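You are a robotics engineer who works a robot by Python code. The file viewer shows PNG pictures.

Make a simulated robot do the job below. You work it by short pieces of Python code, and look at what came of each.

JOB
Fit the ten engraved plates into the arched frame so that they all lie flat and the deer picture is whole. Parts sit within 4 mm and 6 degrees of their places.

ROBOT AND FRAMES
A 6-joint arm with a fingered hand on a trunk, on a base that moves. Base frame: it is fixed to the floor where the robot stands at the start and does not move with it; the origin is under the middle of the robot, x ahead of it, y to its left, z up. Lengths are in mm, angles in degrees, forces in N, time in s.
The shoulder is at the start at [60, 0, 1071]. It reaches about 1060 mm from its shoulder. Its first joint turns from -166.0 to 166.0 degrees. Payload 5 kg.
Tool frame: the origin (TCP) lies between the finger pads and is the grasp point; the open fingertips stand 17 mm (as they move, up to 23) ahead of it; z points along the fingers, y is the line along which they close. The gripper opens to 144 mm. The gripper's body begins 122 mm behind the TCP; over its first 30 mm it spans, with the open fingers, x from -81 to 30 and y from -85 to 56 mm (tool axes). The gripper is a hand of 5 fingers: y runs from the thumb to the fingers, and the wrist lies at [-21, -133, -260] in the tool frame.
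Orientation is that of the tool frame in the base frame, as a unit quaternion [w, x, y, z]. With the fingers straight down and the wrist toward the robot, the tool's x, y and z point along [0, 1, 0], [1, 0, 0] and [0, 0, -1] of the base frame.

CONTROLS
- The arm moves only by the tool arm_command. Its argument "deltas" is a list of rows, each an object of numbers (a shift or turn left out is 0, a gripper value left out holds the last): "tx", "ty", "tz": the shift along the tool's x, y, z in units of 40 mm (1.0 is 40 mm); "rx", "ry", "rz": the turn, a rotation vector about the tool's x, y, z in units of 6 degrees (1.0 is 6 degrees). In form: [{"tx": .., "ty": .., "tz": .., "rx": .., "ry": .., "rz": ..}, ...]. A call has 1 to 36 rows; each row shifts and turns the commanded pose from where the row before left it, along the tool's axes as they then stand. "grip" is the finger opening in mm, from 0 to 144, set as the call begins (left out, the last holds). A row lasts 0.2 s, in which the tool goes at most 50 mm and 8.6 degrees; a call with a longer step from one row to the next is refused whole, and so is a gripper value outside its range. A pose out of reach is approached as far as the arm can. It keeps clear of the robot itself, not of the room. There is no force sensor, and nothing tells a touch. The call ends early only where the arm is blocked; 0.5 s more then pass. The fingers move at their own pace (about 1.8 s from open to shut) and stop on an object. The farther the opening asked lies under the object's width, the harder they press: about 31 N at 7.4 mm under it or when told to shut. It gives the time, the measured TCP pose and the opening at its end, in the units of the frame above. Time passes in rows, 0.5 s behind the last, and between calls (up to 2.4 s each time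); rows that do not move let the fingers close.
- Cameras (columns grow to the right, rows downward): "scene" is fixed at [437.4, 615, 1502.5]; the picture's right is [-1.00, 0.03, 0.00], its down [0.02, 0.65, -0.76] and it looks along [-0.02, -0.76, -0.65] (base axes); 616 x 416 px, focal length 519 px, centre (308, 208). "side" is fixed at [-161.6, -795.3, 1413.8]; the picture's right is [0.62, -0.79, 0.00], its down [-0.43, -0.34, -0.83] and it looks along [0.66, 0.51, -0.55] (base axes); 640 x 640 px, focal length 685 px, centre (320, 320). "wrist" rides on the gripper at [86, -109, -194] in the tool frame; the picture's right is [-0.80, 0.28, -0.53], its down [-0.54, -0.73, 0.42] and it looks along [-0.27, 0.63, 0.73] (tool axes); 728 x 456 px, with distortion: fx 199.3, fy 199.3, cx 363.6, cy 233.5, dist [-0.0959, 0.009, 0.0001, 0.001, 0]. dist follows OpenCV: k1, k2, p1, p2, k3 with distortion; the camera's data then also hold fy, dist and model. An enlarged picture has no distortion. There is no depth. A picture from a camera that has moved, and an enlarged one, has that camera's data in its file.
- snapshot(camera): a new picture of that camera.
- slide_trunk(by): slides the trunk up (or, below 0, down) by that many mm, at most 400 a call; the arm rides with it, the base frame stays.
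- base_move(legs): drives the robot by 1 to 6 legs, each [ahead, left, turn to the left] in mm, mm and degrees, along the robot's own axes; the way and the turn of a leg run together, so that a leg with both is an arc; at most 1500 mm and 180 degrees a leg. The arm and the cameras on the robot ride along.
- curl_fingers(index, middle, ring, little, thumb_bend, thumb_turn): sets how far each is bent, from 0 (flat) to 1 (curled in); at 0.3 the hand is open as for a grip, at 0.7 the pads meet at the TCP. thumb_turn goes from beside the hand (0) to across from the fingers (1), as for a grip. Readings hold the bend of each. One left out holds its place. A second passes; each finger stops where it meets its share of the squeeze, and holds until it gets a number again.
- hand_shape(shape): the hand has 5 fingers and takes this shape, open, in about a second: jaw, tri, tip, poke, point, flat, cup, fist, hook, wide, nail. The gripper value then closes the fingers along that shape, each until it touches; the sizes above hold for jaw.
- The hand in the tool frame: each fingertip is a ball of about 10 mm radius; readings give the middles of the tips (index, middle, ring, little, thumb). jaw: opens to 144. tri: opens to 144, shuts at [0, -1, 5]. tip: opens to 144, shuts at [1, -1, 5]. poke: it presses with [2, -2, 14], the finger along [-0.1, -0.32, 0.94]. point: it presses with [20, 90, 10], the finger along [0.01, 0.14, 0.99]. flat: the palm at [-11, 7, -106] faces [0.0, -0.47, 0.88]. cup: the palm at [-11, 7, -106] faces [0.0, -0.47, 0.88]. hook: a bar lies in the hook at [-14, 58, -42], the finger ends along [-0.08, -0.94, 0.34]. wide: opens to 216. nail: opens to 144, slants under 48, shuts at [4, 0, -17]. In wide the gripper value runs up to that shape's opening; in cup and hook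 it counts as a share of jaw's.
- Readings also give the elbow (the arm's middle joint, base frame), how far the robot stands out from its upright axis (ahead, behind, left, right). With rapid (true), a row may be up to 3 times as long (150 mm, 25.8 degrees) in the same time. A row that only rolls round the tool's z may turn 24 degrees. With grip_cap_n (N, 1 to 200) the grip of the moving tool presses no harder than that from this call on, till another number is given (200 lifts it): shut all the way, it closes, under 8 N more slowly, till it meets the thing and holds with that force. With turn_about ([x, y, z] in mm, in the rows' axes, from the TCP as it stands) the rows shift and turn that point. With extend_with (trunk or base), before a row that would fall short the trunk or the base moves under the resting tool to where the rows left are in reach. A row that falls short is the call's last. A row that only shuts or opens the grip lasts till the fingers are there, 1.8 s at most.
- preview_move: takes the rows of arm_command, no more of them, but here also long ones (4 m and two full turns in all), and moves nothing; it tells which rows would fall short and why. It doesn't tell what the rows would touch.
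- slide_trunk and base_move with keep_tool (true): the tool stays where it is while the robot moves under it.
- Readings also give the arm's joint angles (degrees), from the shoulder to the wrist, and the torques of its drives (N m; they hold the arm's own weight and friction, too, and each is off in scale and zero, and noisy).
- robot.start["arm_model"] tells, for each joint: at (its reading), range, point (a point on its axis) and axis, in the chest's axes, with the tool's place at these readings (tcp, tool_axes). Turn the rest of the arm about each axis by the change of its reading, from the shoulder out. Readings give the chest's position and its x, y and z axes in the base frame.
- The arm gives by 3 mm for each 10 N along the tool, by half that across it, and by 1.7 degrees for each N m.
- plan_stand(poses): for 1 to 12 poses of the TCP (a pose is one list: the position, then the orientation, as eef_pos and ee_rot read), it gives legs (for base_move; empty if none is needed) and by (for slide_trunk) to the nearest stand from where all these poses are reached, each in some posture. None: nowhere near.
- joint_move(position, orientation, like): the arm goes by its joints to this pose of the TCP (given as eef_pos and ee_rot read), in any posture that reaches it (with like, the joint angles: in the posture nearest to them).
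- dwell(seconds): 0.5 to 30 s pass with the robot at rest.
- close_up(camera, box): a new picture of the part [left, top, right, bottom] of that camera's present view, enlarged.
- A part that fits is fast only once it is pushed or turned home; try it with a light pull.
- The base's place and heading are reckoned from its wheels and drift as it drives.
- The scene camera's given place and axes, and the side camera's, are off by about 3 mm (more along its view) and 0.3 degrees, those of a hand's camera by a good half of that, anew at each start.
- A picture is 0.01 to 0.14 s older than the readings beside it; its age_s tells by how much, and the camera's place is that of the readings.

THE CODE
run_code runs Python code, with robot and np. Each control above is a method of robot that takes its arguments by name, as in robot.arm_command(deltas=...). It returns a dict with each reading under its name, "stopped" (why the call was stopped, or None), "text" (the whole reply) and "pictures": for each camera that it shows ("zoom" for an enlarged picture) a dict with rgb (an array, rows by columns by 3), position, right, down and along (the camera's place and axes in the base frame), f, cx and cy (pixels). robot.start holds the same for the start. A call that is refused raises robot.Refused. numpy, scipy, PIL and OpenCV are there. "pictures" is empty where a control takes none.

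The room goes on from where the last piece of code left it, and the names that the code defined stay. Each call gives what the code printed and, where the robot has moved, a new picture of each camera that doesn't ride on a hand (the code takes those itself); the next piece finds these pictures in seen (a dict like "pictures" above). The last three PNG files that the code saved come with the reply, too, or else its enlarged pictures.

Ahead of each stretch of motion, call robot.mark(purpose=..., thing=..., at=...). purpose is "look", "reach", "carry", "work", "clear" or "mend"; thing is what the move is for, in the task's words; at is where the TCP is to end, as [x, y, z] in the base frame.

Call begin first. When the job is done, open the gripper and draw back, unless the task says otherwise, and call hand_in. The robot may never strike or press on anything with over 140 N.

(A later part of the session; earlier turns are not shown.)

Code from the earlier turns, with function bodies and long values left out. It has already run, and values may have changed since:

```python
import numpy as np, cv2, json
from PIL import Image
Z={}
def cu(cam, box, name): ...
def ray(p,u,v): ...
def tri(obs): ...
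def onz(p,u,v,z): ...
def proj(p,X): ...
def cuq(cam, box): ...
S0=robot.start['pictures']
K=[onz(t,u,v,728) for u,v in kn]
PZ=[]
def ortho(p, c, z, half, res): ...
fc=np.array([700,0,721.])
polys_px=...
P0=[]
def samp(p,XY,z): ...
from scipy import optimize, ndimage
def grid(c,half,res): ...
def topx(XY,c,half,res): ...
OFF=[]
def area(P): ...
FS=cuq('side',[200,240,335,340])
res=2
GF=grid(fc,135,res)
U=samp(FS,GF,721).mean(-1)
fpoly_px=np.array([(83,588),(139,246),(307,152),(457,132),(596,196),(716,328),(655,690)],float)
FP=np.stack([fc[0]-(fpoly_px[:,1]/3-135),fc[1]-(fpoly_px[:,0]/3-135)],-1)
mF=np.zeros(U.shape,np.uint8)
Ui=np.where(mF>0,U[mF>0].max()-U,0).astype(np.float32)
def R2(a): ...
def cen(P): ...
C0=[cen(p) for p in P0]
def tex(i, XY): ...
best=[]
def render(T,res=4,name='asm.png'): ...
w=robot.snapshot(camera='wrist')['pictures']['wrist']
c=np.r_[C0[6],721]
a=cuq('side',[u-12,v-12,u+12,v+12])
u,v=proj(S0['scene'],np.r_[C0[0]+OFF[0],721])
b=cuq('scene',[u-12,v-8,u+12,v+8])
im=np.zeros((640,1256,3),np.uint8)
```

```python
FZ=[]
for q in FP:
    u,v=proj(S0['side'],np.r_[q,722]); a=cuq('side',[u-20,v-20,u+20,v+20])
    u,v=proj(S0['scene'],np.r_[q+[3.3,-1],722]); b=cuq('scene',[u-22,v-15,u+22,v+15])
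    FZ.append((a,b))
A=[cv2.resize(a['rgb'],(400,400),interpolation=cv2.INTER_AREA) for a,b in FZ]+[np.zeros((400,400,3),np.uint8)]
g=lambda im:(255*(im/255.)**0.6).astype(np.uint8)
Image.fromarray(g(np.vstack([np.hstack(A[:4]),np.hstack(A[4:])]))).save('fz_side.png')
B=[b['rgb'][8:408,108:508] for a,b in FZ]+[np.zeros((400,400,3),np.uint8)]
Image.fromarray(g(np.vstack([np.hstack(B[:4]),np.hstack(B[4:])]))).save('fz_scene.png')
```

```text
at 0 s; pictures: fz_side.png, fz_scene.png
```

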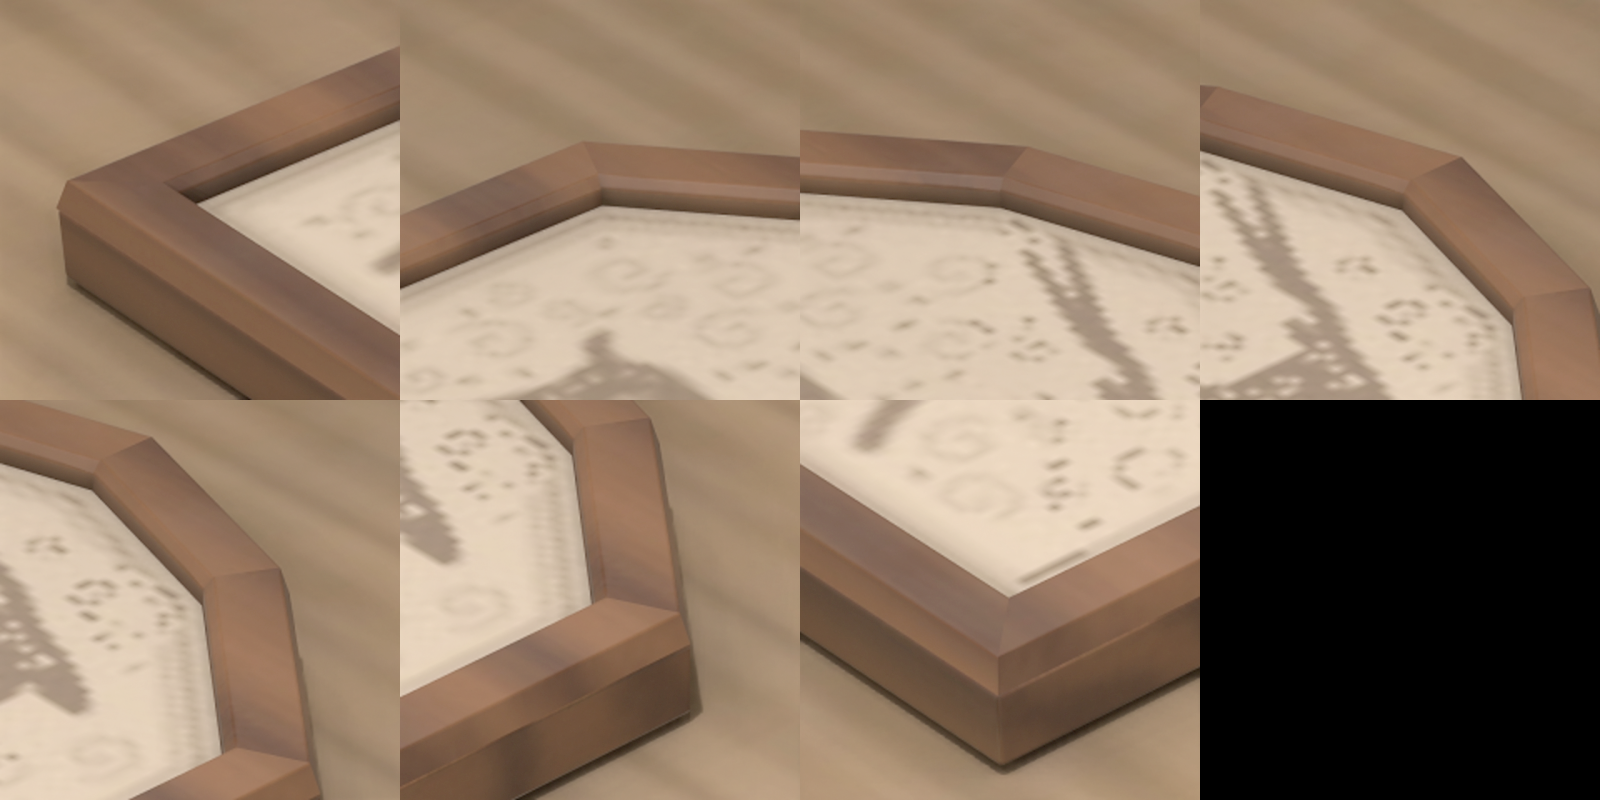

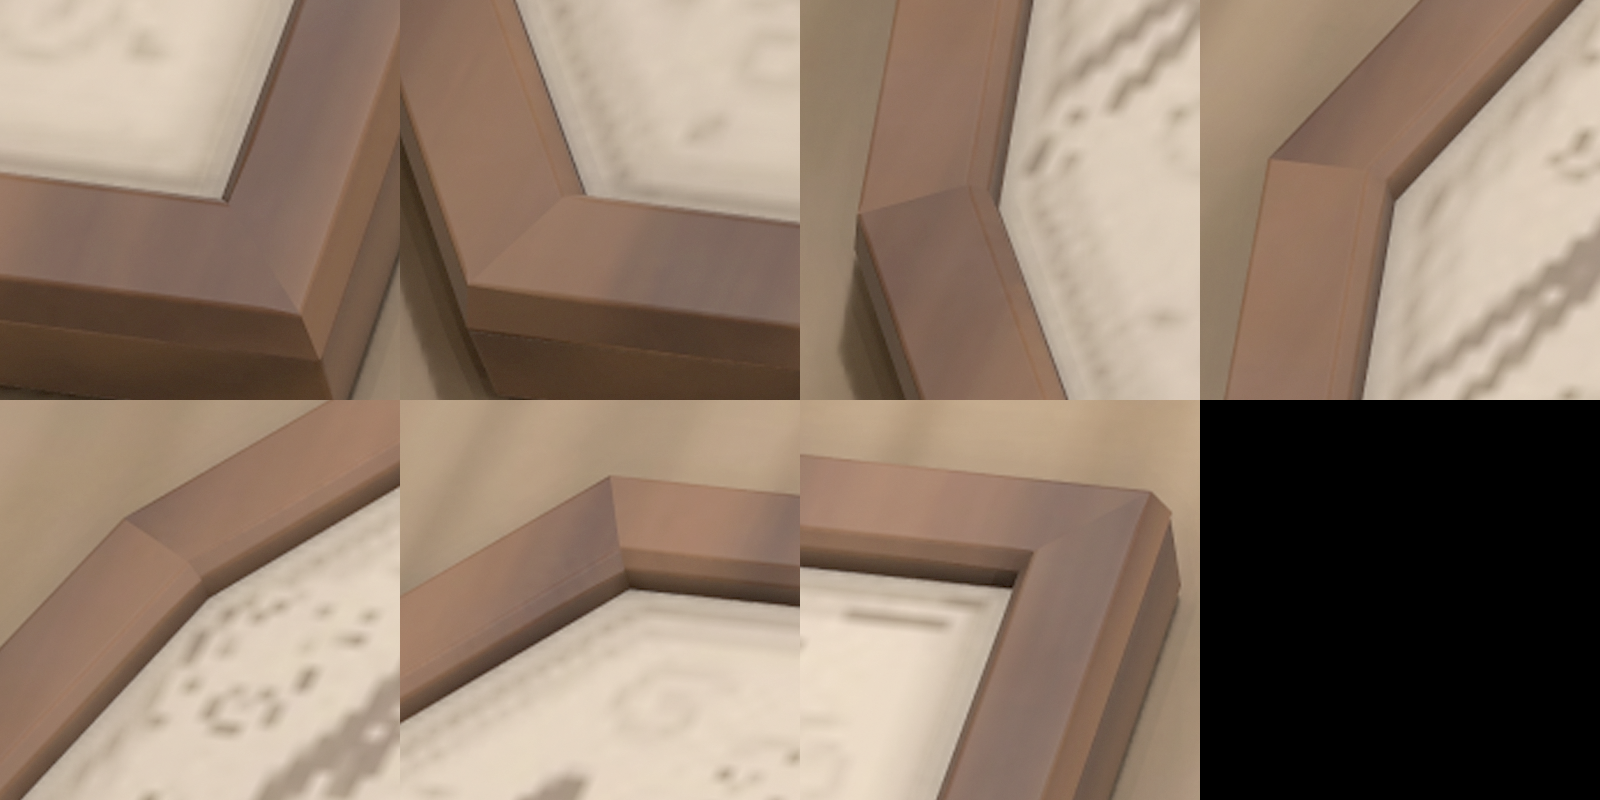

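```python
from scipy.spatial.transform import Rotation as Rot
def inpoly(P,XY,margin=0):
    P=np.asarray(P);s=np.sign(np.sum(P[:,0]*np.roll(P[:,1],-1)-P[:,1]*np.roll(P[:,0],-1)))
    ok=np.ones(XY.shape[:-1],bool)
    for a,b in zip(P,np.roll(P,-1,0)):
        e=(b-a)/np.linalg.norm(b-a);n=s*np.array([-e[1],e[0]]);ok&=((XY-a)@n)>=margin
    return ok
def norm_uv(p,X):
    uv=proj(p,X);return (uv-[p['cx'],p['cy']])/p['f']
corr=[]  # (kind, n_side, n_scene)
def patch(a,b,c,z,d0,maskf,half=8):
    G=grid(c,half,5);m=maskf(G)
    if m.mean()<0.5: return None
    A=samp(a,G,z).mean(-1)[m]
    if A.std()<5: return None
    f=lambda d:-np.corrcoef(A,samp(b,G+d,z).mean(-1)[m])[0,1]
    r=optimize.minimize(f,d0,method='Nelder-Mead',options=dict(initial_simplex=np.array(d0)+[[0,0],[.4,0],[0,.4]],xatol=0.005,fatol=1e-6))
    if r.fun>-0.93 or np.linalg.norm(r.x-d0)>2: return None
    cc=G[m].mean(0)
    return norm_uv(a,np.r_[cc,z]),norm_uv(b,np.r_[cc+r.x,z]),r.x,cc
for i in range(10):
    for q in P0[i]:
        c=C0[i]+0.65*(q-C0[i])
        r=patch(*PZ[i],c,714.6,OFF[i],lambda G:inpoly(P0[i],G,1.0)&(np.linalg.norm(G-C0[i]-[6,3],axis=-1)>14)&(np.linalg.norm(G-C0[i]-[2,-8],axis=-1)>16))
        if r: corr.append((0,)+r)
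FC=cuq('scene',[100,266,224,368])
for x in range(620,790,18):
    for y in range(-90,110,18):
        r=patch(FS,FC,[x,y],721,[3.4,-1],lambda G:inpoly(FP,G,5),half=12)
        if r: corr.append((1,)+r)
print(sum(c[0]==0 for c in corr),sum(c[0]==1 for c in corr))
print(np.array([np.r_[c[4],c[3]] for c in corr if c[0]==1])[::6])
def camR(p):
    R=np.array([p['right'],p['down'],p['along']],float);u,s,vt=np.linalg.svd(R);return u@vt
CAM0={n:(np.array(Z[k]['position'],float),camR(Z[k])) for n,k in (('side','side_p1'),('scene','scene_p1'))}
def campose(n,d):
    o,R=CAM0[n];return o+d[:3],R@Rot.from_rotvec(np.radians(d[3:])).as_matrix().T
def hit(o,R,n,z):
    d=np.c_[n,np.ones(len(n))]@R;return o+d*((z-o[2])/d[:,2])[:,None]
kind=np.array([c[0] for c in corr]);N1=np.array([c[1] for c in corr]);N2=np.array([c[2] for c in corr])
def resid(x):
    z=x[12:14][kind]
    e=(hit(*campose('side',x[:6]),N1,z)-hit(*campose('scene',x[6:12]),N2,z))[:,:2]
    return np.r_[e.ravel()/0.08,x[:12]/np.array([2,2,2,.2,.2,.2]*2)]
r=optimize.least_squares(resid,np.r_[np.zeros(12),714.6,721],loss='soft_l1');XB=r.x
print(XB,np.std(r.fun[:-12])*0.08,np.median(abs(r.fun[:-12]))*.08)
print(np.sqrt(np.diag(np.linalg.inv(r.jac.T@r.jac))))
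```

```text
46 82
[[622.49 -70.87   4.07  -0.4 ]
 [638.   -18.     4.21  -0.31]
 [656.   -72.     4.16  -0.47]
 [656.    36.     4.29  -0.26]
 [674.   -36.     4.18  -0.49]
 [674.    72.     4.36  -0.24]
 [692.   -18.     4.22  -0.51]
 [691.49  85.84   4.36  -0.22]
 [710.     0.     4.23  -0.53]
 [726.05 -86.34   4.12  -0.84]
 [728.    18.     4.24  -0.57]
 [746.   -36.     4.18  -0.77]
 [744.94  71.18   4.43  -0.5 ]
 [763.41  35.51   4.39  -0.57]]
[  0.3    0.02  -1.46   0.02   0.01  -0.11  -0.3   -0.02   1.46   0.18   0.09   0.03 711.89 717.86] 0.02806722101555191 0.016163587403809743
[1.89 1.98 1.98 0.01 0.01 0.09 1.89 1.98 1.98 0.01 0.01 0.09 2.39 2.39]
at 0 s; pictures: 049_zoom.png
```

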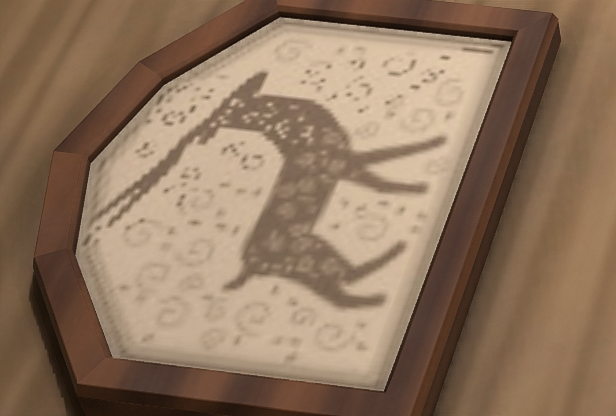

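```python
def fix(p):
    n='side' if p['position'][1]<0 else 'scene'
    o,R=campose(n,XB[:6] if n=='side' else XB[6:12])
    q=dict(p);q.update(position=o,right=R[0],down=R[1],along=R[2],name=n);return q
ZP,ZF=XB[12],XB[13]
PZf=[(fix(a),fix(b)) for a,b in PZ]
def old2new(p,XY,z0,z1):
    uv=proj(p,np.c_[XY,np.full(len(XY),z0)]);return np.array([onz(fix(p),u,v,z1)[:2] for u,v in uv])
P1=[old2new(PZ[i][0],P0[i],714.6,ZP) for i in range(10)]
def ccw(P): return P if np.sum(P[:,0]*np.roll(P[:,1],-1)-P[:,1]*np.roll(P[:,0],-1))>0 else P[::-1]
P1=[ccw(p) for p in P1]
def strip(p,a,b,z,w=2.5,res=20,n=80,trim=0.06):
    e=b-a;L=np.linalg.norm(e);e=e/L;nr=np.array([e[1],-e[0]])
    t=np.linspace(max(trim*L,0.8),L-max(trim*L,0.8),n);s=np.arange(-w,w+1e-6,1/res)
    return samp(p,a+t[None,:,None]*e+s[:,None,None]*nr,z),t,s,e,nr
rows=[]
for i in range(10):
    P=P1[i];row=[]
    for a,b in zip(P,np.roll(P,-1,0)):
        for p in PZf[i]:
            S,t,s,e,nr=strip(p,a,b,ZP,n=100)
            S=S.clip(0,255).astype(np.uint8);S[50,:6]=[255,0,0];S[50,-6:]=[255,0,0]
            v=np.array(p['position'][:2])-a;v/=np.linalg.norm(v)
            cv2.putText(S,'%.1f'%(v@nr),(10,95),0,0.5,(0,0,255),1)
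            row.append(np.pad(S,((2,2),(2,2),(0,0))))
    row=np.hstack(row);rows.append(np.pad(row,((0,0),(0,14*104-row.shape[1]),(0,0))))
Image.fromarray(np.vstack(rows)).save('strips.png')
```

```text
at 0 s; pictures: strips.png
```

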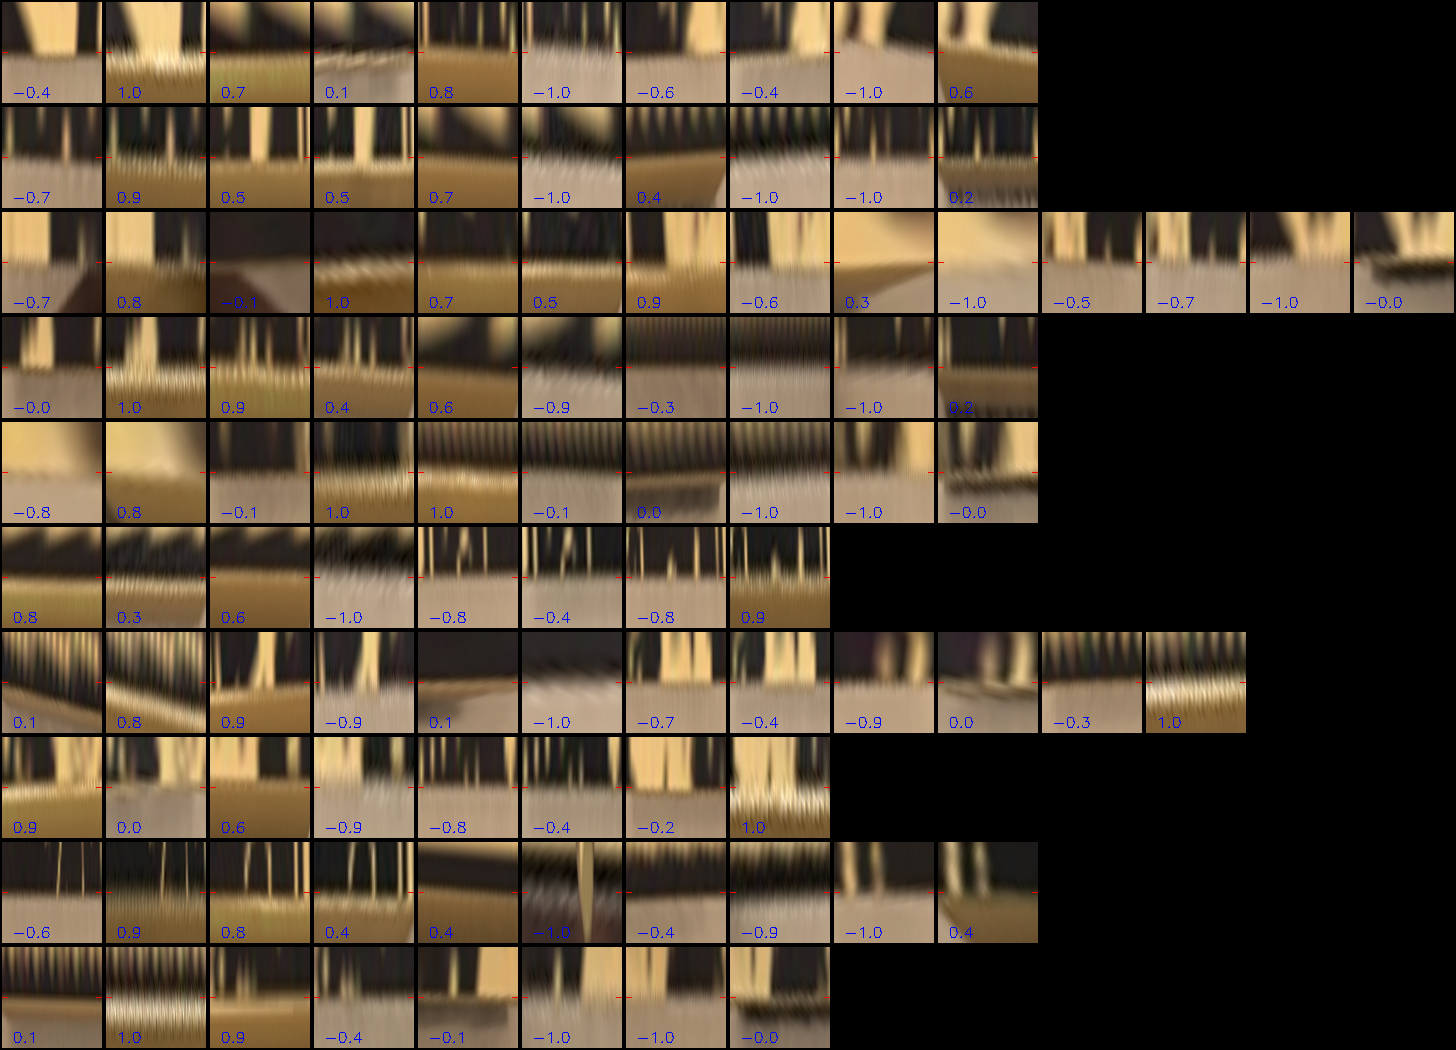

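```python
def edgepts(p,a,b,z,w=2.5,dark=70):
    S,t,s,e,nr=strip(p,a,b,z,w=w,n=120)
    L=ndimage.gaussian_filter(S.mean(-1),(1,1.5));pts=[]
    Gd=np.gradient(L,axis=0)
    for j in range(L.shape[1]):
        # outermost dark->bright step
        c=np.where((Gd[1:-1,j]>=Gd[:-2,j])&(Gd[1:-1,j]>Gd[2:,j])&(Gd[1:-1,j]>4))[0]+1
        c=[k for k in c if 10<k<len(s)-10 and L[k-10,j]<dark]
        if c:
            k=min(c,key=lambda k:abs(s[k]));lo=L[k-10:k,j].min();hi=L[k:k+10,j].max();mid=(lo+hi)/2
            kk=k-10+np.argmin(L[k-10:k,j])
            while kk<len(s)-1 and L[kk+1,j]<mid: kk+=1
            if kk<len(s)-1: pts.append((t[j],s[kk]+(mid-L[kk,j])/(L[kk+1,j]-L[kk,j]+1e-9)*(s[1]-s[0])))
    return np.array(pts).reshape(-1,2),e,nr
def lines2poly(Ls):
    out=[]
    for (n0,d0),(n1,d1) in zip(Ls[-1:]+Ls[:-1],Ls): out.append(np.linalg.solve([n0,n1],[d0,d1]))
    return np.array(out)
def refine(P,cams,z,verbose=False):
    Ls=[]
    for a,b in zip(P,np.roll(P,-1,0)):
        L=np.linalg.norm(b-a);al=[];info=[]
        for p in cams:
            pts,e,nr=edgepts(p,a,b,z)
            if len(pts)>8: al.append(pts);info.append(round(float(np.median(pts[:,1])),2))
        if al:
            pts=np.vstack(al)
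            r=optimize.least_squares(lambda x:np.r_[(x[0]+(x[1]-x[0])*pts[:,0]/L-pts[:,1])/0.1,x/1.0],[0,0],loss='cauchy').x
        else: r=np.zeros(2)
        a2,b2=a+r[0]*nr,b+r[1]*nr;e=(b2-a2)/np.linalg.norm(b2-a2);n=np.array([e[1],-e[0]]);Ls.append((n,n@a2))
        if verbose: print('   ',round(L),r,info)
    return lines2poly(Ls)
P2=[]
for i in range(10):
    P=P1[i].copy()
    if i==6: 
        e=P[1]-P[0];e/=np.linalg.norm(e);P[1]+=1.8*np.array([e[1],-e[0]])
    P=refine(P,PZf[i],ZP);print(i);P=refine(P,PZf[i],ZP,True);P2.append(P)
C2=[cen(p) for p in P2]
print(np.array(C2))
```

```text
0
    50 [-0. -0.] [0.06, -0.11]
    35 [ 0. -0.] [0.04, -0.07]
    55 [0. 0.] [0.01, -0.01]
    43 [ 0.   -0.01] [0.06, -0.07]
    23 [-0.02  0.  ] [0.06, -0.05]
1
    40 [-0.01  0.  ] [0.07, -0.09]
    58 [0. 0.] [0.02, -0.02]
    46 [0. 0.] [-0.02, 0.02]
    34 [0. 0.] [-0.02, 0.03]
    48 [ 0. -0.] [0.04, -0.05]
2
    43 [ 0.   -0.01] [0.06, -0.08]
    8 [ 0.01 -0.01] [0.04, -0.04]
    40 [0. 0.] [-0.01, 0.01]
    46 [ 0.01 -0.01] [-0.02, 0.03]
    8 [0. 0.] []
    42 [-0. -0.] [0.03, -0.03]
    23 [ 0.02 -0.05] [0.02, 1.08]
3
    46 [-0. -0.] [0.02, -0.02]
    48 [0.   0.01] [-0.0, 0.01]
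    28 [0.   0.01] [-0.01, 0.02]
    58 [ 0. -0.] [0.03, -0.03]
    49 [-0.01  0.01] [-0.02, 0.01]
4
    8 [0. 0.] []
    48 [ 0.   -0.01] [0.06, -0.06]
    59 [ 0. -0.] [-0.04, 0.03]
    47 [ 0.02 -0.01] [-0.0, 0.02]
    53 [ 0.02 -0.02] [0.02, 1.0]
5
    52 [-0.  0.] [0.02, -0.02]
    50 [ 0.   -0.01] [-0.03, 0.03]
    42 [ 0. -0.] [-0.02, 0.02]
    54 [-0.02  0.03] [0.09, -0.09]
6
    56 [ 0.01 -0.01] [0.03, -0.03]
    61 [-0.    0.01] [-0.01, 0.02]
    8 [-0.   -0.01] [-0.03, 0.03]
    61 [-0.  0.] [0.01, -0.02]
    16 [ 0.   -0.01] [0.05, -0.08]
    38 [-0.  0.] [0.06, -0.06]
7
    42 [ 0. -0.] [0.04, -0.08]
    42 [ 0.01 -0.03] [-0.03, 0.01]
    67 [0. 0.] [-0.04, 0.04]
    60 [-0.  0.] [0.02, -0.05]
8
    69 [0.   0.01] [0.05, -0.07]
    42 [-0.  0.] [0.02, -0.02]
    68 [-0.01  0.  ] [0.01, -0.08]
    24 [0. 0.] [0.0, -0.0]
    16 [ 0.   -0.01] [0.0, -0.02]
9
    59 [0. 0.] [0.02, -0.02]
    49 [ 0.01 -0.01] [-0.01, 0.01]
    41 [-0.01  0.01] [-0.02, 0.03]
    52 [-0.01  0.01] [0.03, 0.0]
[[ 493.31 -304.79]
 [ 581.14 -311.27]
 [ 690.94 -319.54]
 [ 792.58 -377.01]
 [ 682.31 -417.74]
 [ 578.25 -407.31]
 [ 493.   -413.17]
 [ 576.73 -488.29]
 [ 655.89 -525.13]
 [ 771.1  -523.21]]
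at 0 s; pictures: none, as the robot has not moved
```

```python
FP1=ccw(old2new(FS,FP,721,ZF));print(FP1)
FSf,FCf=fix(FS),fix(FC)
FC2=fix(cuq('scene',[92,258,228,376]))
def walledge(p,a,b,z,w=7):
    S,t,s,e,nr=strip(p,a,b,z,w=w,n=100,trim=0.12)
    L=ndimage.gaussian_filter(S.mean(-1),(1,1.5));pts=[]
    for j in range(L.shape[1]):
        G=np.gradient(L[:,j]);k=np.argmin(G[12:-12])+12
        hi=L[k-12:k,j].max();lo=L[k:k+12,j].min();mid=(hi+lo)/2
        kk=k-12+np.argmax(L[k-12:k,j])
        while kk<len(s)-2 and L[kk+1,j]>mid: kk+=1
        pts.append((t[j],s[kk]+(L[kk,j]-mid)/(L[kk,j]-L[kk+1,j]+1e-9)*0.05))
    pts=np.array(pts);Ln=np.linalg.norm(b-a)
    r=optimize.least_squares(lambda x:(x[0]+(x[1]-x[0])*pts[:,0]/Ln-pts[:,1])/0.1,[np.median(pts[:,1])]*2,loss='cauchy').x
    v=(a+b)/2-p['position'][:2];slope=(v@nr)/(p['position'][2]-z)
    return r,slope,nr
WE=[]
for a,b in zip(FP1,np.roll(FP1,-1,0)):
    o=[walledge(p,a,b,ZF) for p in (FSf,FC2)];WE.append(o)
    print(a,b,[(x[0],round(x[1],2)) for x in o])
# knob tops
for i in range(10):
    ims=[ortho(p,C2[i],ZP+13,10,10) for p in PZf[i]]
    for im in ims: cv2.circle(im,(100,100),33,(255,0,0),1)
    if i==0: col=[]
    col.append(np.vstack(ims))
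Image.fromarray(np.vstack([np.hstack(col[:5]),np.hstack(col[5:])])).save('knobs.png')
```

```text
[[ 608.31  -82.9 ]
 [ 729.17 -103.55]
 [ 773.35  -63.54]
 [ 794.83  -17.13]
 [ 788.27   33.01]
 [ 757.     89.24]
 [ 642.81  108.22]]
[608.31 -82.9 ] [ 729.17 -103.55] [(array([-0.39, -0.74]), np.float64(-1.2)), (array([4.99, 4.61]), np.float64(0.84))]
[ 729.17 -103.55] [773.35 -63.54] [(array([-0.63, -0.36]), np.float64(0.12)), (array([-0.58, -0.28]), np.float64(0.93))]
[773.35 -63.54] [794.83 -17.13] [(array([-1.01,  0.19]), np.float64(0.78)), (array([-1.08,  0.14]), np.float64(0.75))]
[794.83 -17.13] [788.27  33.01] [(array([-0.38, -0.04]), np.float64(1.51)), (array([-0.46, -0.19]), np.float64(0.35))]
[788.27  33.01] [757.    89.24] [(array([0.16, 0.05]), np.float64(1.77)), (array([ 0.03, -0.09]), np.float64(0.03))]
[757.    89.24] [642.81 108.22] [(array([0.24, 0.42]), np.float64(1.47)), (array([-1.89, -1.72]), np.float64(-0.59))]
[642.81 108.22] [608.31 -82.9 ] [(array([ 0.36, -2.06]), np.float64(-0.91)), (array([2.85, 0.48]), np.float64(-0.37))]
at 0 s; pictures: knobs.png
```

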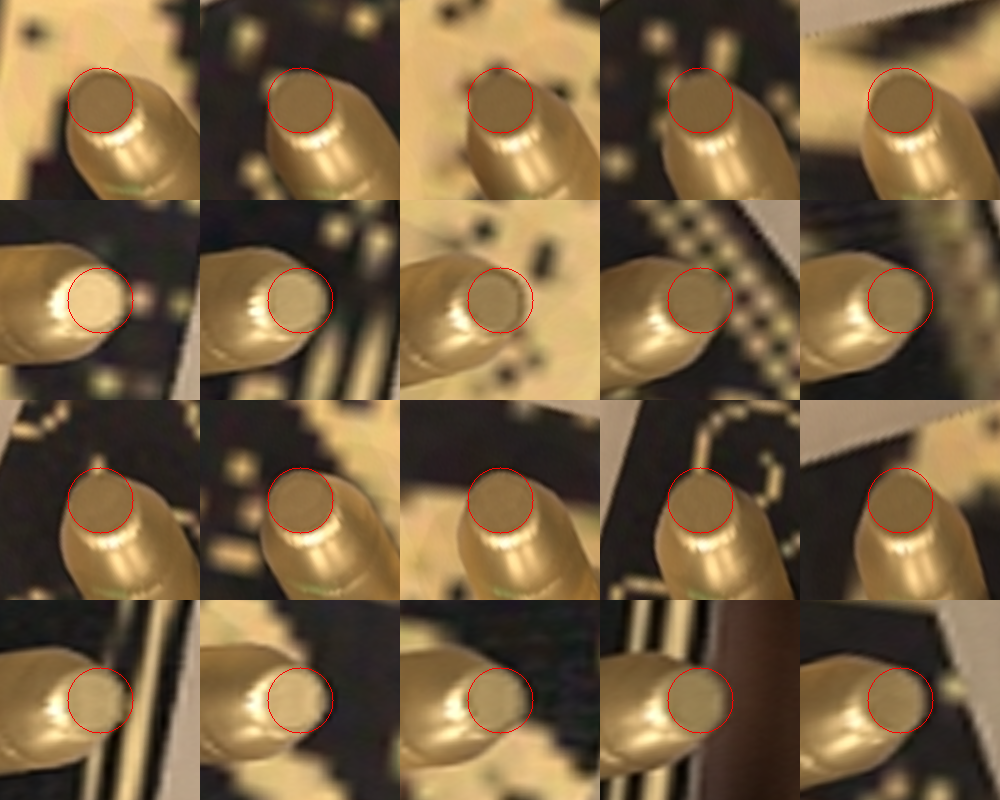

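```python
offs=[WE[0][1][0],(WE[1][0][0]+WE[1][1][0])/2,(WE[2][0][0]+WE[2][1][0])/2,(WE[3][0][0]+WE[3][1][0])/2,WE[4][0][0],WE[5][0][0],WE[6][1][0]+1.45]
Ls=[]
for (a,b),r,o in zip(zip(FP1,np.roll(FP1,-1,0)),offs,WE):
    nr=o[0][2];a2,b2=a+r[0]*nr,b+r[1]*nr;e=(b2-a2)/np.linalg.norm(b2-a2);n=np.array([e[1],-e[0]]);Ls.append((n,n@a2))
FW=lines2poly(Ls);print(FW,np.linalg.norm(np.roll(FW,-1,0)-FW,axis=1),[round(np.degrees(np.arctan2(n[1],n[0])),2) for n,d in Ls],area(FW))
L2=[p-c for p,c in zip(P2,C2)]
T0=np.array([b[1:] for b in best],float);T0[:,1:]+=[3.7,0.6]
T0[5]=[2,636,-66];T0[8]=[2,701,-78]
def place(i,t): return L2[i]@R2(t[0]).T+t[1:]
def edges(P):
    for k,(a,b) in enumerate(zip(P,np.roll(P,-1,0))):
        e=(b-a)/np.linalg.norm(b-a);yield k,a,b,np.array([e[1],-e[0]])
def pairs(T):
    pr=[];pw=[]
    for i in range(10):
        for k,a,b,n in edges(place(i,T[i])):
            for j in range(i+1,10):
                for l,c,d,m in edges(place(j,T[j])):
                    if n@m<-0.97 and np.linalg.norm((a+b-c-d)/2)<9: pr.append((i,k,j,l))
            for l,c,d,m in edges(FW):
                if n@m>0.985 and abs(((a+b)/2-c)@m)<7: pw.append((i,k,l))
    return pr,pw
def gaps(T,pr,pw):
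    PP=[place(i,T[i]) for i in range(10)];E=[list(edges(p)) for p in PP];EW=list(edges(FW));g=[];gw=[]
    for i,k,j,l in pr:
        _,a,b,n=E[i][k];_,c,d,m=E[j][l]
        if np.linalg.norm(b-a)>np.linalg.norm(d-c): g.append([(c-a)@n,(d-a)@n])
        else: g.append([(a-c)@m,(b-c)@m])
    for i,k,l in pw:
        _,a,b,n=E[i][k];_,c,d,m=EW[l];gw.append([(c-a)@m,(c-b)@m])
    return np.array(g),np.array(gw)
T=T0.copy()
for it in range(2):
    pr,pw=pairs(T)
    def f(x):
        g,gw=gaps(x[:30].reshape(10,3),pr,pw);return np.r_[(g-x[30]).ravel(),(gw-x[31]).ravel()]/0.1
    r=optimize.least_squares(f,np.r_[T.ravel(),1,1],loss='soft_l1');T=r.x[:30].reshape(10,3)
print(T,r.x[30:]);g,gw=gaps(T,pr,pw)
for p,q in zip(pr,g):print(p,q)
for p,q in zip(pw,gw):print('w',p,q)
def tex2(i,XY):
    a=samp(PZf[i][0],XY,ZP);b=samp(PZf[i][1],XY,ZP);d=XY-C2[i]
    def hid(cam):
        v=C2[i]-cam['position'][:2];v=v/(cam['position'][2]-ZP)*11.5
        t=np.clip((d@v)/(v@v),0,1);return np.linalg.norm(d-t[...,None]*v,axis=-1)<7.2
    ha,hb=hid(PZf[i][0]),hid(PZf[i][1])
    return np.where(ha[...,None],b,a),~(ha&hb)
def render(T,res=4.5,name='asm.png'):
    G=grid(fc,120,res);im=samp(FSf,G,ZF)
    for i,t in enumerate(T):
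        tx,ok=tex2(i,(G-t[1:])@R2(-t[0]).T+C2[i]);m=inpoly(place(i,t),G);im[m]=tx[m]
    im=im.clip(0,255).astype(np.uint8)
    cv2.polylines(im,[np.int32(topx(FW,fc,120,res))],True,(0,255,0),1)
    for i,t in enumerate(T): cv2.putText(im,str(i),tuple(np.int32(topx(t[1:],fc,120,res))+[-8,8]),0,0.9,(255,0,0),2)
    Image.fromarray(im).save(name)
render(T)
```

```text
[[ 605.58  -87.5 ]
 [ 724.01 -107.36]
 [ 771.63  -64.65]
 [ 794.53  -18.12]
 [ 788.06   33.72]
 [ 756.91   89.5 ]
 [ 638.63  109.34]] [120.08  63.97  51.86  52.24  63.89 119.93 199.59] [np.float64(-99.52), np.float64(-48.12), np.float64(-26.2), np.float64(7.12), np.float64(29.18), np.float64(80.48), np.float64(170.47)] 30672.10692117225
[[352.68 650.2  -21.2 ]
 [107.69 762.87  19.19]
 [198.2  703.72  14.18]
 [133.72 726.73  67.09]
 [240.44 664.66  78.27]
 [  1.11 635.29 -67.19]
 [205.05 755.61 -41.08]
 [264.36 704.96 -41.58]
 [ -1.87 696.49 -83.  ]
 [ 56.22 649.96  28.81]] [1.28 1.14]
(0, 0, 9, 1) [1.24 1.3 ]
(0, 2, 5, 3) [1.29 1.25]
(0, 3, 7, 1) [1.24 1.33]
(0, 4, 2, 6) [1.15 1.38]
(1, 0, 2, 2) [1.32 1.32]
(1, 1, 6, 1) [1.33 1.25]
(1, 4, 3, 1) [1.27 1.27]
(2, 0, 7, 0) [1.39 0.97]
(2, 1, 6, 2) [1.29 1.22]
(2, 3, 3, 0) [1.26 1.21]
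(2, 4, 4, 0) [1.84 0.96]
(2, 5, 9, 2) [1.31 1.27]
(3, 4, 4, 1) [1.24 1.29]
(4, 4, 9, 3) [1.26 1.29]
(5, 2, 8, 1) [1.25 1.29]
(6, 3, 7, 3) [1.24 1.34]
(6, 4, 8, 4) [1.38 1.21]
(7, 2, 8, 0) [1.28 1.26]
w (0, 1, 6) [1.14 1.16]
w (1, 2, 3) [1.12 1.18]
w (1, 3, 4) [1.19 1.16]
w (3, 2, 4) [1.13 1.11]
w (3, 3, 5) [1.11 1.11]
w (4, 2, 5) [1.16 1.12]
w (4, 3, 6) [1.13 1.13]
w (5, 0, 6) [1.12 1.14]
w (5, 1, 0) [1.13 1.13]
w (6, 0, 2) [1.17 1.14]
w (6, 5, 1) [1.12 1.13]
w (8, 2, 0) [1.15 1.15]
w (8, 3, 1) [1.14 1.11]
w (9, 0, 6) [1.19 1.12]
at 0 s; pictures: asm.png
```

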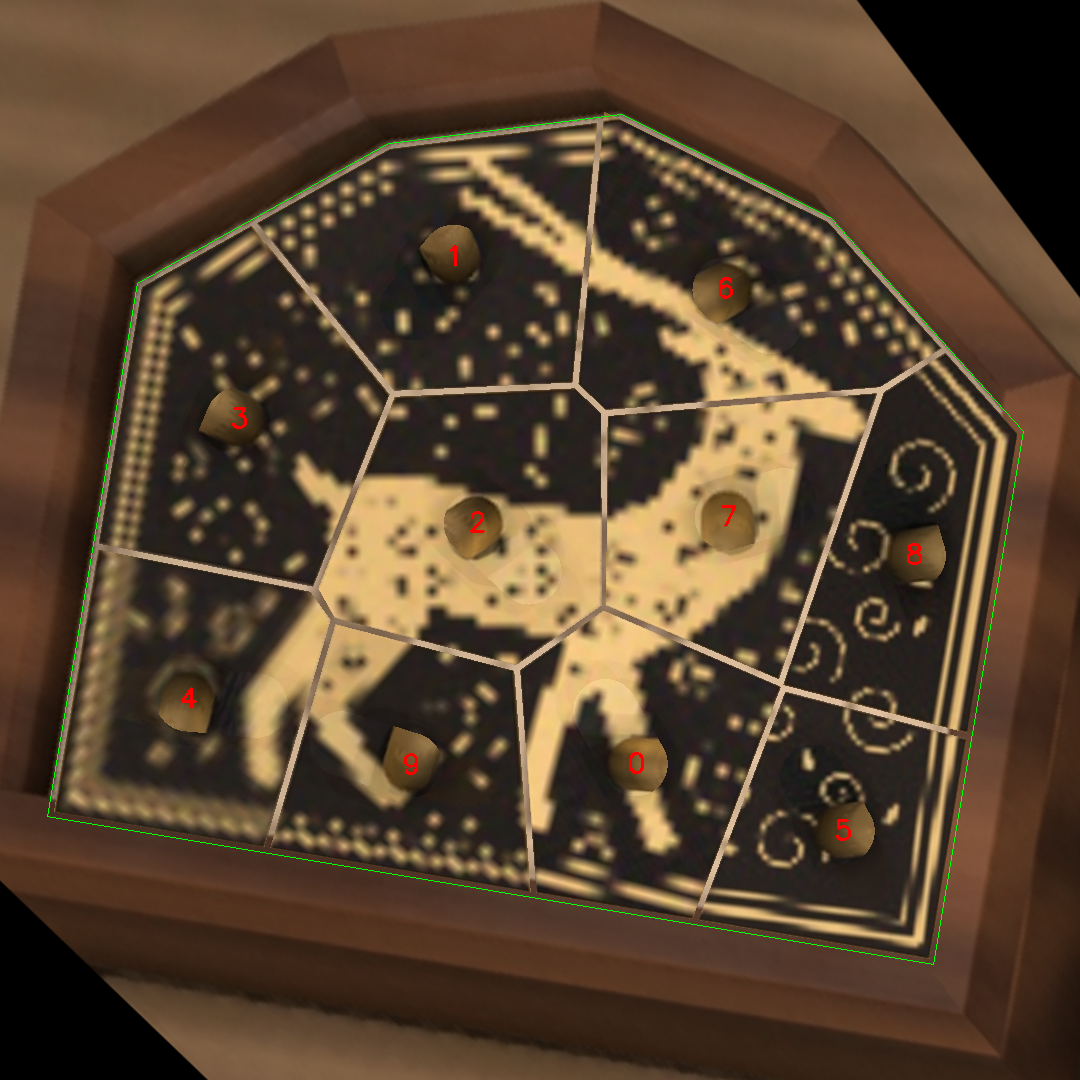

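```python
D=[]
for i in range(10):
    for k,a,b,n in edges(P2[i]):
        if np.linalg.norm(b-a)<25: continue
        for p in PZf[i]:
            sl=((p['position'][:2]-(a+b)/2)@n)/(p['position'][2]-ZP)
            if sl<0.15: continue
            S,t,s,e,nr=strip(p,a,b,ZP,w=11,trim=0.3)
            B=ndimage.gaussian_filter1d(np.median(S[...,2]/S.sum(-1),1),1.5);G=np.gradient(B)
            ok=(s>sl*3+0.2)&(s<sl*7+0.6);kk=np.where(ok)[0][G[ok].argmax()];D.append((sl,s[kk],p['name']=='side'))
D=np.array(D);print(D[np.argsort(D[:,0])].T)
for c in (0,1):
    d=D[D[:,2]==c];print(optimize.least_squares(lambda x:(x[0]+x[1]*d[:,0]-d[:,1])/.1,[0,5],loss='cauchy').x)
AM=robot.start['arm_model']
JI=[0,1,3,4,5,6]
def fk(q,chest=np.array([0.1,-0.9,1070.7])):
    R=np.eye(3);t=np.zeros(3);pts=[]
    for qi,j in zip(q,JI):
        ax=np.array(AM['axis'][j]);ax=ax/np.linalg.norm(ax);p=np.array(AM['point'][j]);pts.append(R@p+t+chest)
        Rj=Rot.from_rotvec(ax*np.radians(qi-AM['at'][j])).as_matrix()
        t=t+R@(p-Rj@p);R=R@Rj
    return R@np.array(AM['tcp'])+t+chest,R@np.array(AM['tool_axes']).T,np.array(pts)
RD=np.array([[0,1,0],[1,0,0],[0,0,-1.]]).T
def Ryaw(a): return Rot.from_euler('z',a,degrees=True).as_matrix()@RD
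def ik(p,R,q0,chest=np.array([0.1,-0.9,1070.7])):
    def f(q):
        pp,RR,_=fk(q,chest);return np.r_[pp-p,200*Rot.from_matrix(RR@R.T).as_rotvec()]
    r=optimize.least_squares(f,q0);return r.x,np.linalg.norm(r.fun)
q0=np.array(AM['at'])[JI]
def follow(q,p0,y0,p1,y1,n=12):
    Q=[]
    for s in np.linspace(0,1,n+1)[1:]:
        q,e=ik(np.array(p0)*(1-s)+np.array(p1)*s,Ryaw(y0*(1-s)+y1*s),q);Q.append(np.r_[q,e])
    return np.array(Q)
Q=follow(q0,[-21,-459,1004],0,[600,-400,730],0);print(Q)
qn=Q[-1,:6]
for name,p in (('t9',[771,-523,730]),('t3',[792,-377,730]),('t6',[493,-413,730]),('frame',[700,0,735])):
    q=follow(qn,[600,-400,730],0,p,0)[-1,:6];print(name)
    print(np.c_[np.arange(-150,151,30),np.vstack([follow(q,p,0,p,-150,5)[::-1],np.r_[q,0],follow(q,p,0,p,150,5)])])
```

```text
[[0.16 0.22 0.31 0.38 0.43 0.51 0.51 0.54 0.59 0.59 0.66 0.69 0.71 0.84 0.86 0.86 0.87 0.9  0.9  0.95 0.99 1.   1.03 1.05 1.05 1.1  1.12 1.23 1.25
  1.26 1.27 1.27 1.28 1.29 1.3  1.37 1.45]
 [1.   1.85 2.5  2.2  2.5  2.75 3.05 2.95 3.2  3.2  3.5  3.75 3.8  4.4  4.45 4.5  4.5  4.7  4.65 4.85 5.05 5.1  5.25 5.4  5.4  5.55 5.75 6.15 6.3
  6.35 6.35 6.3  6.35 6.35 6.4  6.8  7.2 ]
 [1.   0.   0.   0.   1.   0.   1.   0.   0.   0.   1.   1.   1.   1.   1.   1.   1.   1.   1.   1.   0.   1.   0.   0.   1.   0.   0.   0.   1.
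  1.   1.   0.   1.   0.   0.   0.   0.  ]]
[0.47 4.61]
[0.53 4.59]
[[ 108.99   14.2   104.61    7.88   92.91 -149.73    0.  ]
 [ 103.38   12.97  109.75   13.41   85.17 -145.08    0.  ]
 [  97.36   12.75  113.66   19.03   77.62 -140.73    0.  ]
 [  91.05   13.57  116.32   24.77   70.31 -136.76    0.  ]
 [  84.57   15.41  117.71   30.63   63.35 -133.24    0.  ]
 [  78.09   18.19  117.79   36.53   56.89 -130.23    0.  ]
 [  71.77   21.81  116.56   42.29   51.08 -127.65    0.  ]
 [  65.75   26.12  114.05   47.65   46.02 -125.32    0.  ]
 [  60.14   30.98  110.28   52.23   41.72 -122.91    0.  ]
 [  54.98   36.29  105.29   55.62   38.16 -119.97    0.  ]
 [  50.29   42.01   99.07   57.38   35.27 -116.03    0.  ]
 [  46.08   48.16   91.54   57.04   33.06 -110.65    0.  ]]
t9
[[-150.     28.52   89.24   11.77  -60.     93.04   96.66   91.  ]
 [-120.     28.12   90.01   11.77  -62.21   82.63   77.19   52.73]
 [ -90.     29.72   90.02   11.77  -55.69   69.67   54.5    16.31]
 [ -60.     33.79   78.93   32.02  -37.01   43.96   30.81    0.  ]
 [ -30.     39.12   79.26   31.4     0.27   38.41  -25.68    0.  ]
 [   0.     43.11   90.05   11.76   15.88   58.04  -72.44    0.  ]
 [  30.     44.63   90.02   11.77   20.36   69.49 -106.69   54.02]
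 [  60.     44.17   89.23   11.77   14.33   81.05 -135.37   92.19]
 [  90.     42.     88.05   11.77    1.34   91.3  -163.01  123.78]
 [ 120.     38.4    87.16   11.77  -16.44   98.93 -191.13  141.79]
 [ 150.     34.2    87.17   11.76  -35.35  102.15 -218.44  141.47]]
t3
[[-150.     19.19   88.76   11.77  -62.21  106.49   97.52   68.25]
 [-120.     17.99   89.59   11.77  -65.92   96.96   78.03   30.84]
 [ -90.     18.94   78.21   33.34  -60.39   72.5    68.55    0.  ]
 [ -60.     22.85   65.06   58.49  -51.91   37.94   58.75    0.  ]
 [ -30.     28.53   62.76   62.95   -7.86   20.02   -1.15    0.  ]
 [   0.     33.68   68.75   51.42   27.35   38.85  -70.48    0.  ]
 [  30.     36.35   89.75   11.77   15.7    76.43  -99.69    8.27]
 [  60.     36.27   89.33   11.77   12.09   87.96 -129.63   47.43]
 [  90.     34.31   88.3    11.77    0.79   98.76 -157.81   81.92]
 [ 120.     30.76   87.28   11.77  -15.97  107.61 -186.51  104.63]
 [ 150.     26.3    86.99   11.77  -35.03  112.62 -215.02  110.08]]
t6
[[-150.     31.4    53.65   80.68  169.24  -82.14  -18.64    0.  ]
 [-120.     30.84   45.23   97.31  144.26  -58.66  -36.6     0.  ]
 [ -90.     34.25   38.81  110.24  112.78  -35.62  -47.06    0.  ]
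 [ -60.     41.62   35.74  116.53   58.58  -15.45  -35.17    0.  ]
 [ -30.     50.02   36.86  114.24  113.82   15.64 -138.54    0.  ]
 [   0.     55.48   41.85  104.13   62.33   36.6  -127.45    0.  ]
 [  30.     56.69   49.49   88.91   33.79   60.49 -138.61    0.  ]
 [  60.     54.54   58.4    71.46   10.84   84.72 -157.06    0.  ]
 [  90.     50.3    66.94   54.92  -11.51  107.25 -181.34    0.  ]
 [ 120.     45.02   72.14   44.94  -33.32  122.63 -209.      0.  ]
 [ 150.     39.55   70.11   48.81  -47.06  120.74 -229.79    0.  ]]
frame
[[-150.     -6.54   76.94   34.99  571.65 -128.14 -336.41    0.  ]
 [-120.    -10.41   64.08   59.53  543.41 -100.14 -368.82    0.  ]
 [ -90.    -12.19   53.46   80.09  519.17  -73.82 -392.24    0.  ]
 [ -60.    -10.72   45.08   96.52  493.53  -48.2  -409.65    0.  ]
 [ -30.     -5.37   39.93  106.76  460.56  -23.62 -419.35    0.  ]
 [   0.      2.41   39.03  108.56  160.56    5.6  -165.32    0.  ]
 [  30.      9.05   42.62  101.42   69.93   26.61 -115.23    0.  ]
 [  60.     12.05   49.87   87.12   40.79   52.14 -126.58    0.  ]
 [  90.     11.41   59.7    68.01   17.62   78.92 -144.88    0.  ]
 [ 120.      8.23   71.52   45.3    -5.89  107.21 -169.66    0.  ]
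 [ 150.      3.6    89.24   11.77  -41.7   145.94 -210.48    1.35]]
at 0 s; pictures: none, as the robot has not moved
```

```python
order=[4,3,9,1,2,6,0,7,8,5]
def ikfast(p,R,q,chest):
    q=np.array(q,float)
    for it in range(25):
        Rm=np.eye(3);t=np.zeros(3);A=[];Pn=[]
        for qi,j in zip(q,JI):
            ax=AXN[j];pp=PTS[j];A.append(Rm@ax);Pn.append(Rm@pp+t+chest)
            Rj=cv2.Rodrigues(ax*np.radians(qi-AM['at'][j]))[0];t=t+Rm@(pp-Rj@pp);Rm=Rm@Rj
        pe=Rm@TCP0+t+chest;Re=Rm@TAX
        e=np.r_[p-pe,200*cv2.Rodrigues(R@Re.T)[0].ravel()]
        if np.linalg.norm(e)<0.3: break
        A=np.array(A);J=np.vstack([np.cross(A,pe-np.array(Pn)).T,200*A.T])
        dq=np.degrees(np.linalg.solve(J.T@J+4*np.eye(6),J.T@e));q+=dq*min(1,20/abs(dq).max())
    return q,np.linalg.norm(e)
AXN=[np.array(a)/max(np.linalg.norm(a),1e-9) for a in AM['axis']];PTS=[np.array(a) for a in AM['point']];TCP0=np.array(AM['tcp']);u,s,vt=np.linalg.svd(np.array(AM['tool_axes']).T);TAX=u@vt
def sweep(p,chest,ys):
    az=np.degrees(np.arctan2(p[1]-chest[1],p[0]-60-chest[0]));out={}
    y0=int(round(az/10)*10)
    q,e=ikfast(p,Ryaw(y0+30),[-az+10,45,85,40,35,-100],chest)
    for sgn,rng in ((1,range(y0+30,181,10)),(-1,range(y0+30,-181,-10))):
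        qq=q.copy()
        for y in rng:
            qq,e=ikfast(p,Ryaw(y),qq,chest);out[y]=np.r_[qq,e]
    return out
for dz in (-150,-250,-330):
    ch=np.array([0,-1,1070.7+dz]);print('dz',dz)
    for nm,p in (('f5',[635,-67,735]),('f6',[755,-41,735]),('t6',[493,-413,728]),('t0',[493,-305,728]),('t3',[792,-377,728]),('t9',[771,-523,728])):
        o=sweep(np.array(p,float),ch,None)
        print(nm,' | '.join('%d:%d,%d,%d,%d'%(y,*o[y][2:6]) for y in range(-120,121,30) if o[y][6]<1))
```

```text
dz -150
f5 -120:81,-60,100,104 | -90:98,-62,76,97 | -60:111,-65,50,88 | -30:119,-60,23,69 | 0:119,33,13,-48 | 30:111,43,39,-100 | 60:97,27,65,-125 | 90:81,9,90,-149 | 120:65,-12,114,-177
f6 -120:36,-74,126,81 | -90:66,-64,89,84 | -60:85,-61,59,77 | -30:95,-50,31,56 | 0:96,8,19,-22 | 30:87,32,41,-84 | 60:70,22,71,-114 | 90:42,2,105,-142
t6 -120:97,-63,70,94 | -90:110,-65,44,85 | -60:116,-51,17,57 | -30:114,42,18,-67 | 0:104,39,45,-105 | 30:89,23,72,-130 | 60:71,3,98,-155 | 90:55,-19,123,-185 | 120:45,-45,142,-220
t0 -120:107,-62,74,102 | -90:120,-67,50,94 | -60:128,-68,22,80 | -30:128,43,9,-56 | 0:120,49,36,-105 | 30:108,31,61,-128 | 60:93,12,84,-150 | 90:80,-7,105,-175 | 120:72,-28,120,-201
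t3 -90:34,-61,82,57 | -60:59,-45,49,43 | -30:63,-10,34,-6 | 0:52,16,50,-63
t9 -60:-9,-39,78,6 | -30:-9,-14,73,-30
dz -250
f5 -120:76,-67,114,91 | -90:93,-64,88,85 | -60:106,-59,61,72 | -30:114,-42,35,43 | 0:114,9,27,-31 | 30:106,28,49,-87 | 60:92,19,76,-119 | 90:75,2,102,-148 | 120:59,-20,130,-181
f6 -120:17,-97,153,52 | -90:60,-68,101,72 | -60:80,-58,69,64 | -30:90,-41,42,39 | 0:91,0,33,-20 | 30:82,21,52,-75 | 60:64,15,81,-110 | 90:31,-4,119,-142
t6 -120:93,-63,81,82 | -90:106,-57,54,68 | -60:112,-33,29,30 | -30:109,19,31,-48 | 0:99,27,55,-95 | 30:84,16,82,-125 | 60:66,-2,110,-155 | 90:48,-30,140,-192
t0 -120:102,-63,86,89 | -90:115,-61,60,77 | -60:123,-46,34,49 | -30:123,10,25,-29 | 0:116,31,46,-89 | 30:103,22,72,-121 | 60:89,5,96,-148 | 90:75,-14,119,-177 | 120:67,-38,137,-210
t3 -90:13,-66,101,39 | -60:52,-43,60,32 | -30:57,-13,46,-9 | 0:44,7,62,-60
t9 
dz -330
f5 -120:69,-75,127,79 | -90:86,-67,98,74 | -60:100,-58,70,61 | -30:107,-37,46,30 | 0:107,1,40,-29 | 30:99,19,59,-81 | 60:85,13,85,-116 | 90:68,-2,114,-148 | 120:49,-32,148,-190
f6 -90:50,-73,113,60 | -60:72,-59,79,54 | -30:83,-39,53,29 | 0:84,-5,45,-21 | 30:75,13,62,-71 | 60:55,9,91,-107
t6 -120:86,-65,91,71 | -90:99,-54,63,56 | -60:105,-29,41,19 | -30:103,9,42,-43 | 0:93,19,65,-90 | 30:77,10,92,-123 | 60:58,-9,123,-156 | 90:35,-63,180,-222
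t0 -120:96,-66,97,78 | -90:109,-59,70,65 | -60:116,-39,46,35 | -30:116,1,38,-27 | 0:109,21,57,-82 | 30:97,15,82,-117 | 60:82,0,108,-147 | 90:68,-23,134,-182 | 120:58,-58,162,-228
t3 -60:41,-44,72,23 | -30:47,-17,59,-14 | 0:28,0,76,-59
t9
at 0 s; pictures: none, as the robot has not moved
```

```python
TH=np.array([(t+180)%360-180 for t in T[:,0]])
order=[4,9,3,1,2,0,6,7,8,5]
YP={4:22,9:-38,3:-66,1:-55,2:50,0:-35,6:58,7:5,8:-35,5:-25}
ch=np.array([0,-1,940.7])
q=ikfast(np.array([-21,-459,874.]),Ryaw(0),q0,ch)[0];cur=np.array([-21,-459,874,0.])
def seg(q,a,b,n=20):
    Q=[]
    for s in np.linspace(0,1,n+1)[1:]:
        w=a*(1-s)+b*s;q,e=ikfast(w[:3],Ryaw(w[3]),q,ch);Q.append(np.r_[q,e])
    return np.array(Q)
for i in order:
    for nm,w in (('pick',np.r_[C2[i],740,YP[i]]),('put',np.r_[T[i,1:],750,YP[i]+TH[i]])):
        Q=seg(q,cur,w);q=Q[-1,:6];cur=w
        print(i,nm,np.round(w[3]),np.round(q),'min j5 %.0f  min elbow %.0f  j4 %.0f..%.0f j6 %.0f..%.0f err %.1f step %.0f'%(Q[:,4].min(),Q[:,2].min(),Q[:,3].min(),Q[:,3].max(),Q[:,5].min(),Q[:,5].max(),Q[:,6].max(),abs(np.diff(Q[:,:6],axis=0)).max()))
```

```text
4 pick 22.0 [  44.   54.   59.   22.   68. -104.] min j5 64  min elbow 59  j4 5..28 j6 -152..-104 err 0.0 step 9
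4 put -98.0 [-20.  41.  79. -62.  97.  99.] min j5 14  min elbow 69  j4 -64..34 j6 -98..99 err 0.2 step 35
9 pick -38.0 [ 38.  66.  36. -13.  47. -12.] min j5 35  min elbow 36  j4 -63..-13 j6 -12..98 err 0.2 step 13
9 put 18.0 [  4.  18. 116.  45.  20. -72.] min j5 20  min elbow 48  j4 -9..45 j6 -72..-13 err 0.2 step 9
3 pick -66.0 [ 22.  55.  56. -50.  54.  50.] min j5 13  min elbow 56  j4 -50..42 j6 -66..50 err 0.0 step 12
3 put 68.0 [   6.   41.   79.   25.   67. -115.] min j5 22  min elbow 63  j4 -47..35 j6 -115..47 err 0.1 step 16
1 pick -55.0 [ 27.  20. 115. -61.  23.  71.] min j5 9  min elbow 84  j4 -61..45 j6 -112..71 err 0.2 step 27
1 put 53.0 [   9.   43.   76.   28.   59. -103.] min j5 10  min elbow 76  j4 -58..40 j6 -103..66 err 0.1 step 21
2 pick 50.0 [  38.   55.   56.   14.   86. -126.] min j5 60  min elbow 56  j4 14..28 j6 -126..-104 err 0.3 step 3
2 put -112.0 [-12.  50.  63. -65. 109.  96.] min j5 15  min elbow 63  j4 -65..37 j6 -118..96 err 0.1 step 41
0 pick -35.0 [ 38.   9. 129.  25.   5. -30.] min j5 5  min elbow 71  j4 -70..25 j6 -30..98 err 0.3 step 65
0 put -42.0 [ -6.  19. 114. -65.  39.  83.] min j5 5  min elbow 114  j4 -68..4 j6 -7..83 err 0.3 step 25
6 pick 58.0 [  55.   45.   73.    5.   96. -154.] min j5 8  min elbow 73  j4 -65..52 j6 -154..80 err 0.2 step 52
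6 put -97.0 [ -8.  52.  61. -65.  97.  86.] min j5 11  min elbow 61  j4 -65..47 j6 -145..86 err 0.3 step 54
7 pick 5.0 [  54.   44.   76.   29.   56. -100.] min j5 15  min elbow 69  j4 -64..36 j6 -100..86 err 0.2 step 30
7 put -91.0 [ -8.  40.  81. -63.  84.  92.] min j5 13  min elbow 81  j4 -64..37 j6 -95..92 err 0.2 step 31
8 pick -35.0 [ 45.  46.  71.   5.  30. -27.] min j5 24  min elbow 71  j4 -63..5 j6 -27..91 err 0.0 step 13
8 put -37.0 [  2.  24. 107. -58.  30.  68.] min j5 18  min elbow 75  j4 -58..5 j6 -24..68 err 0.0 step 7
5 pick -25.0 [ 44.  28. 103.  34.  21. -58.] min j5 12  min elbow 103  j4 -57..34 j6 -58..67 err 0.3 step 11
5 put -24.0 [  4.  15. 120. -56.  17.  62.] min j5 9  min elbow 105  j4 -56..34 j6 -56..62 err 0.3 step 10
at 0 s; pictures: none, as the robot has not moved
```

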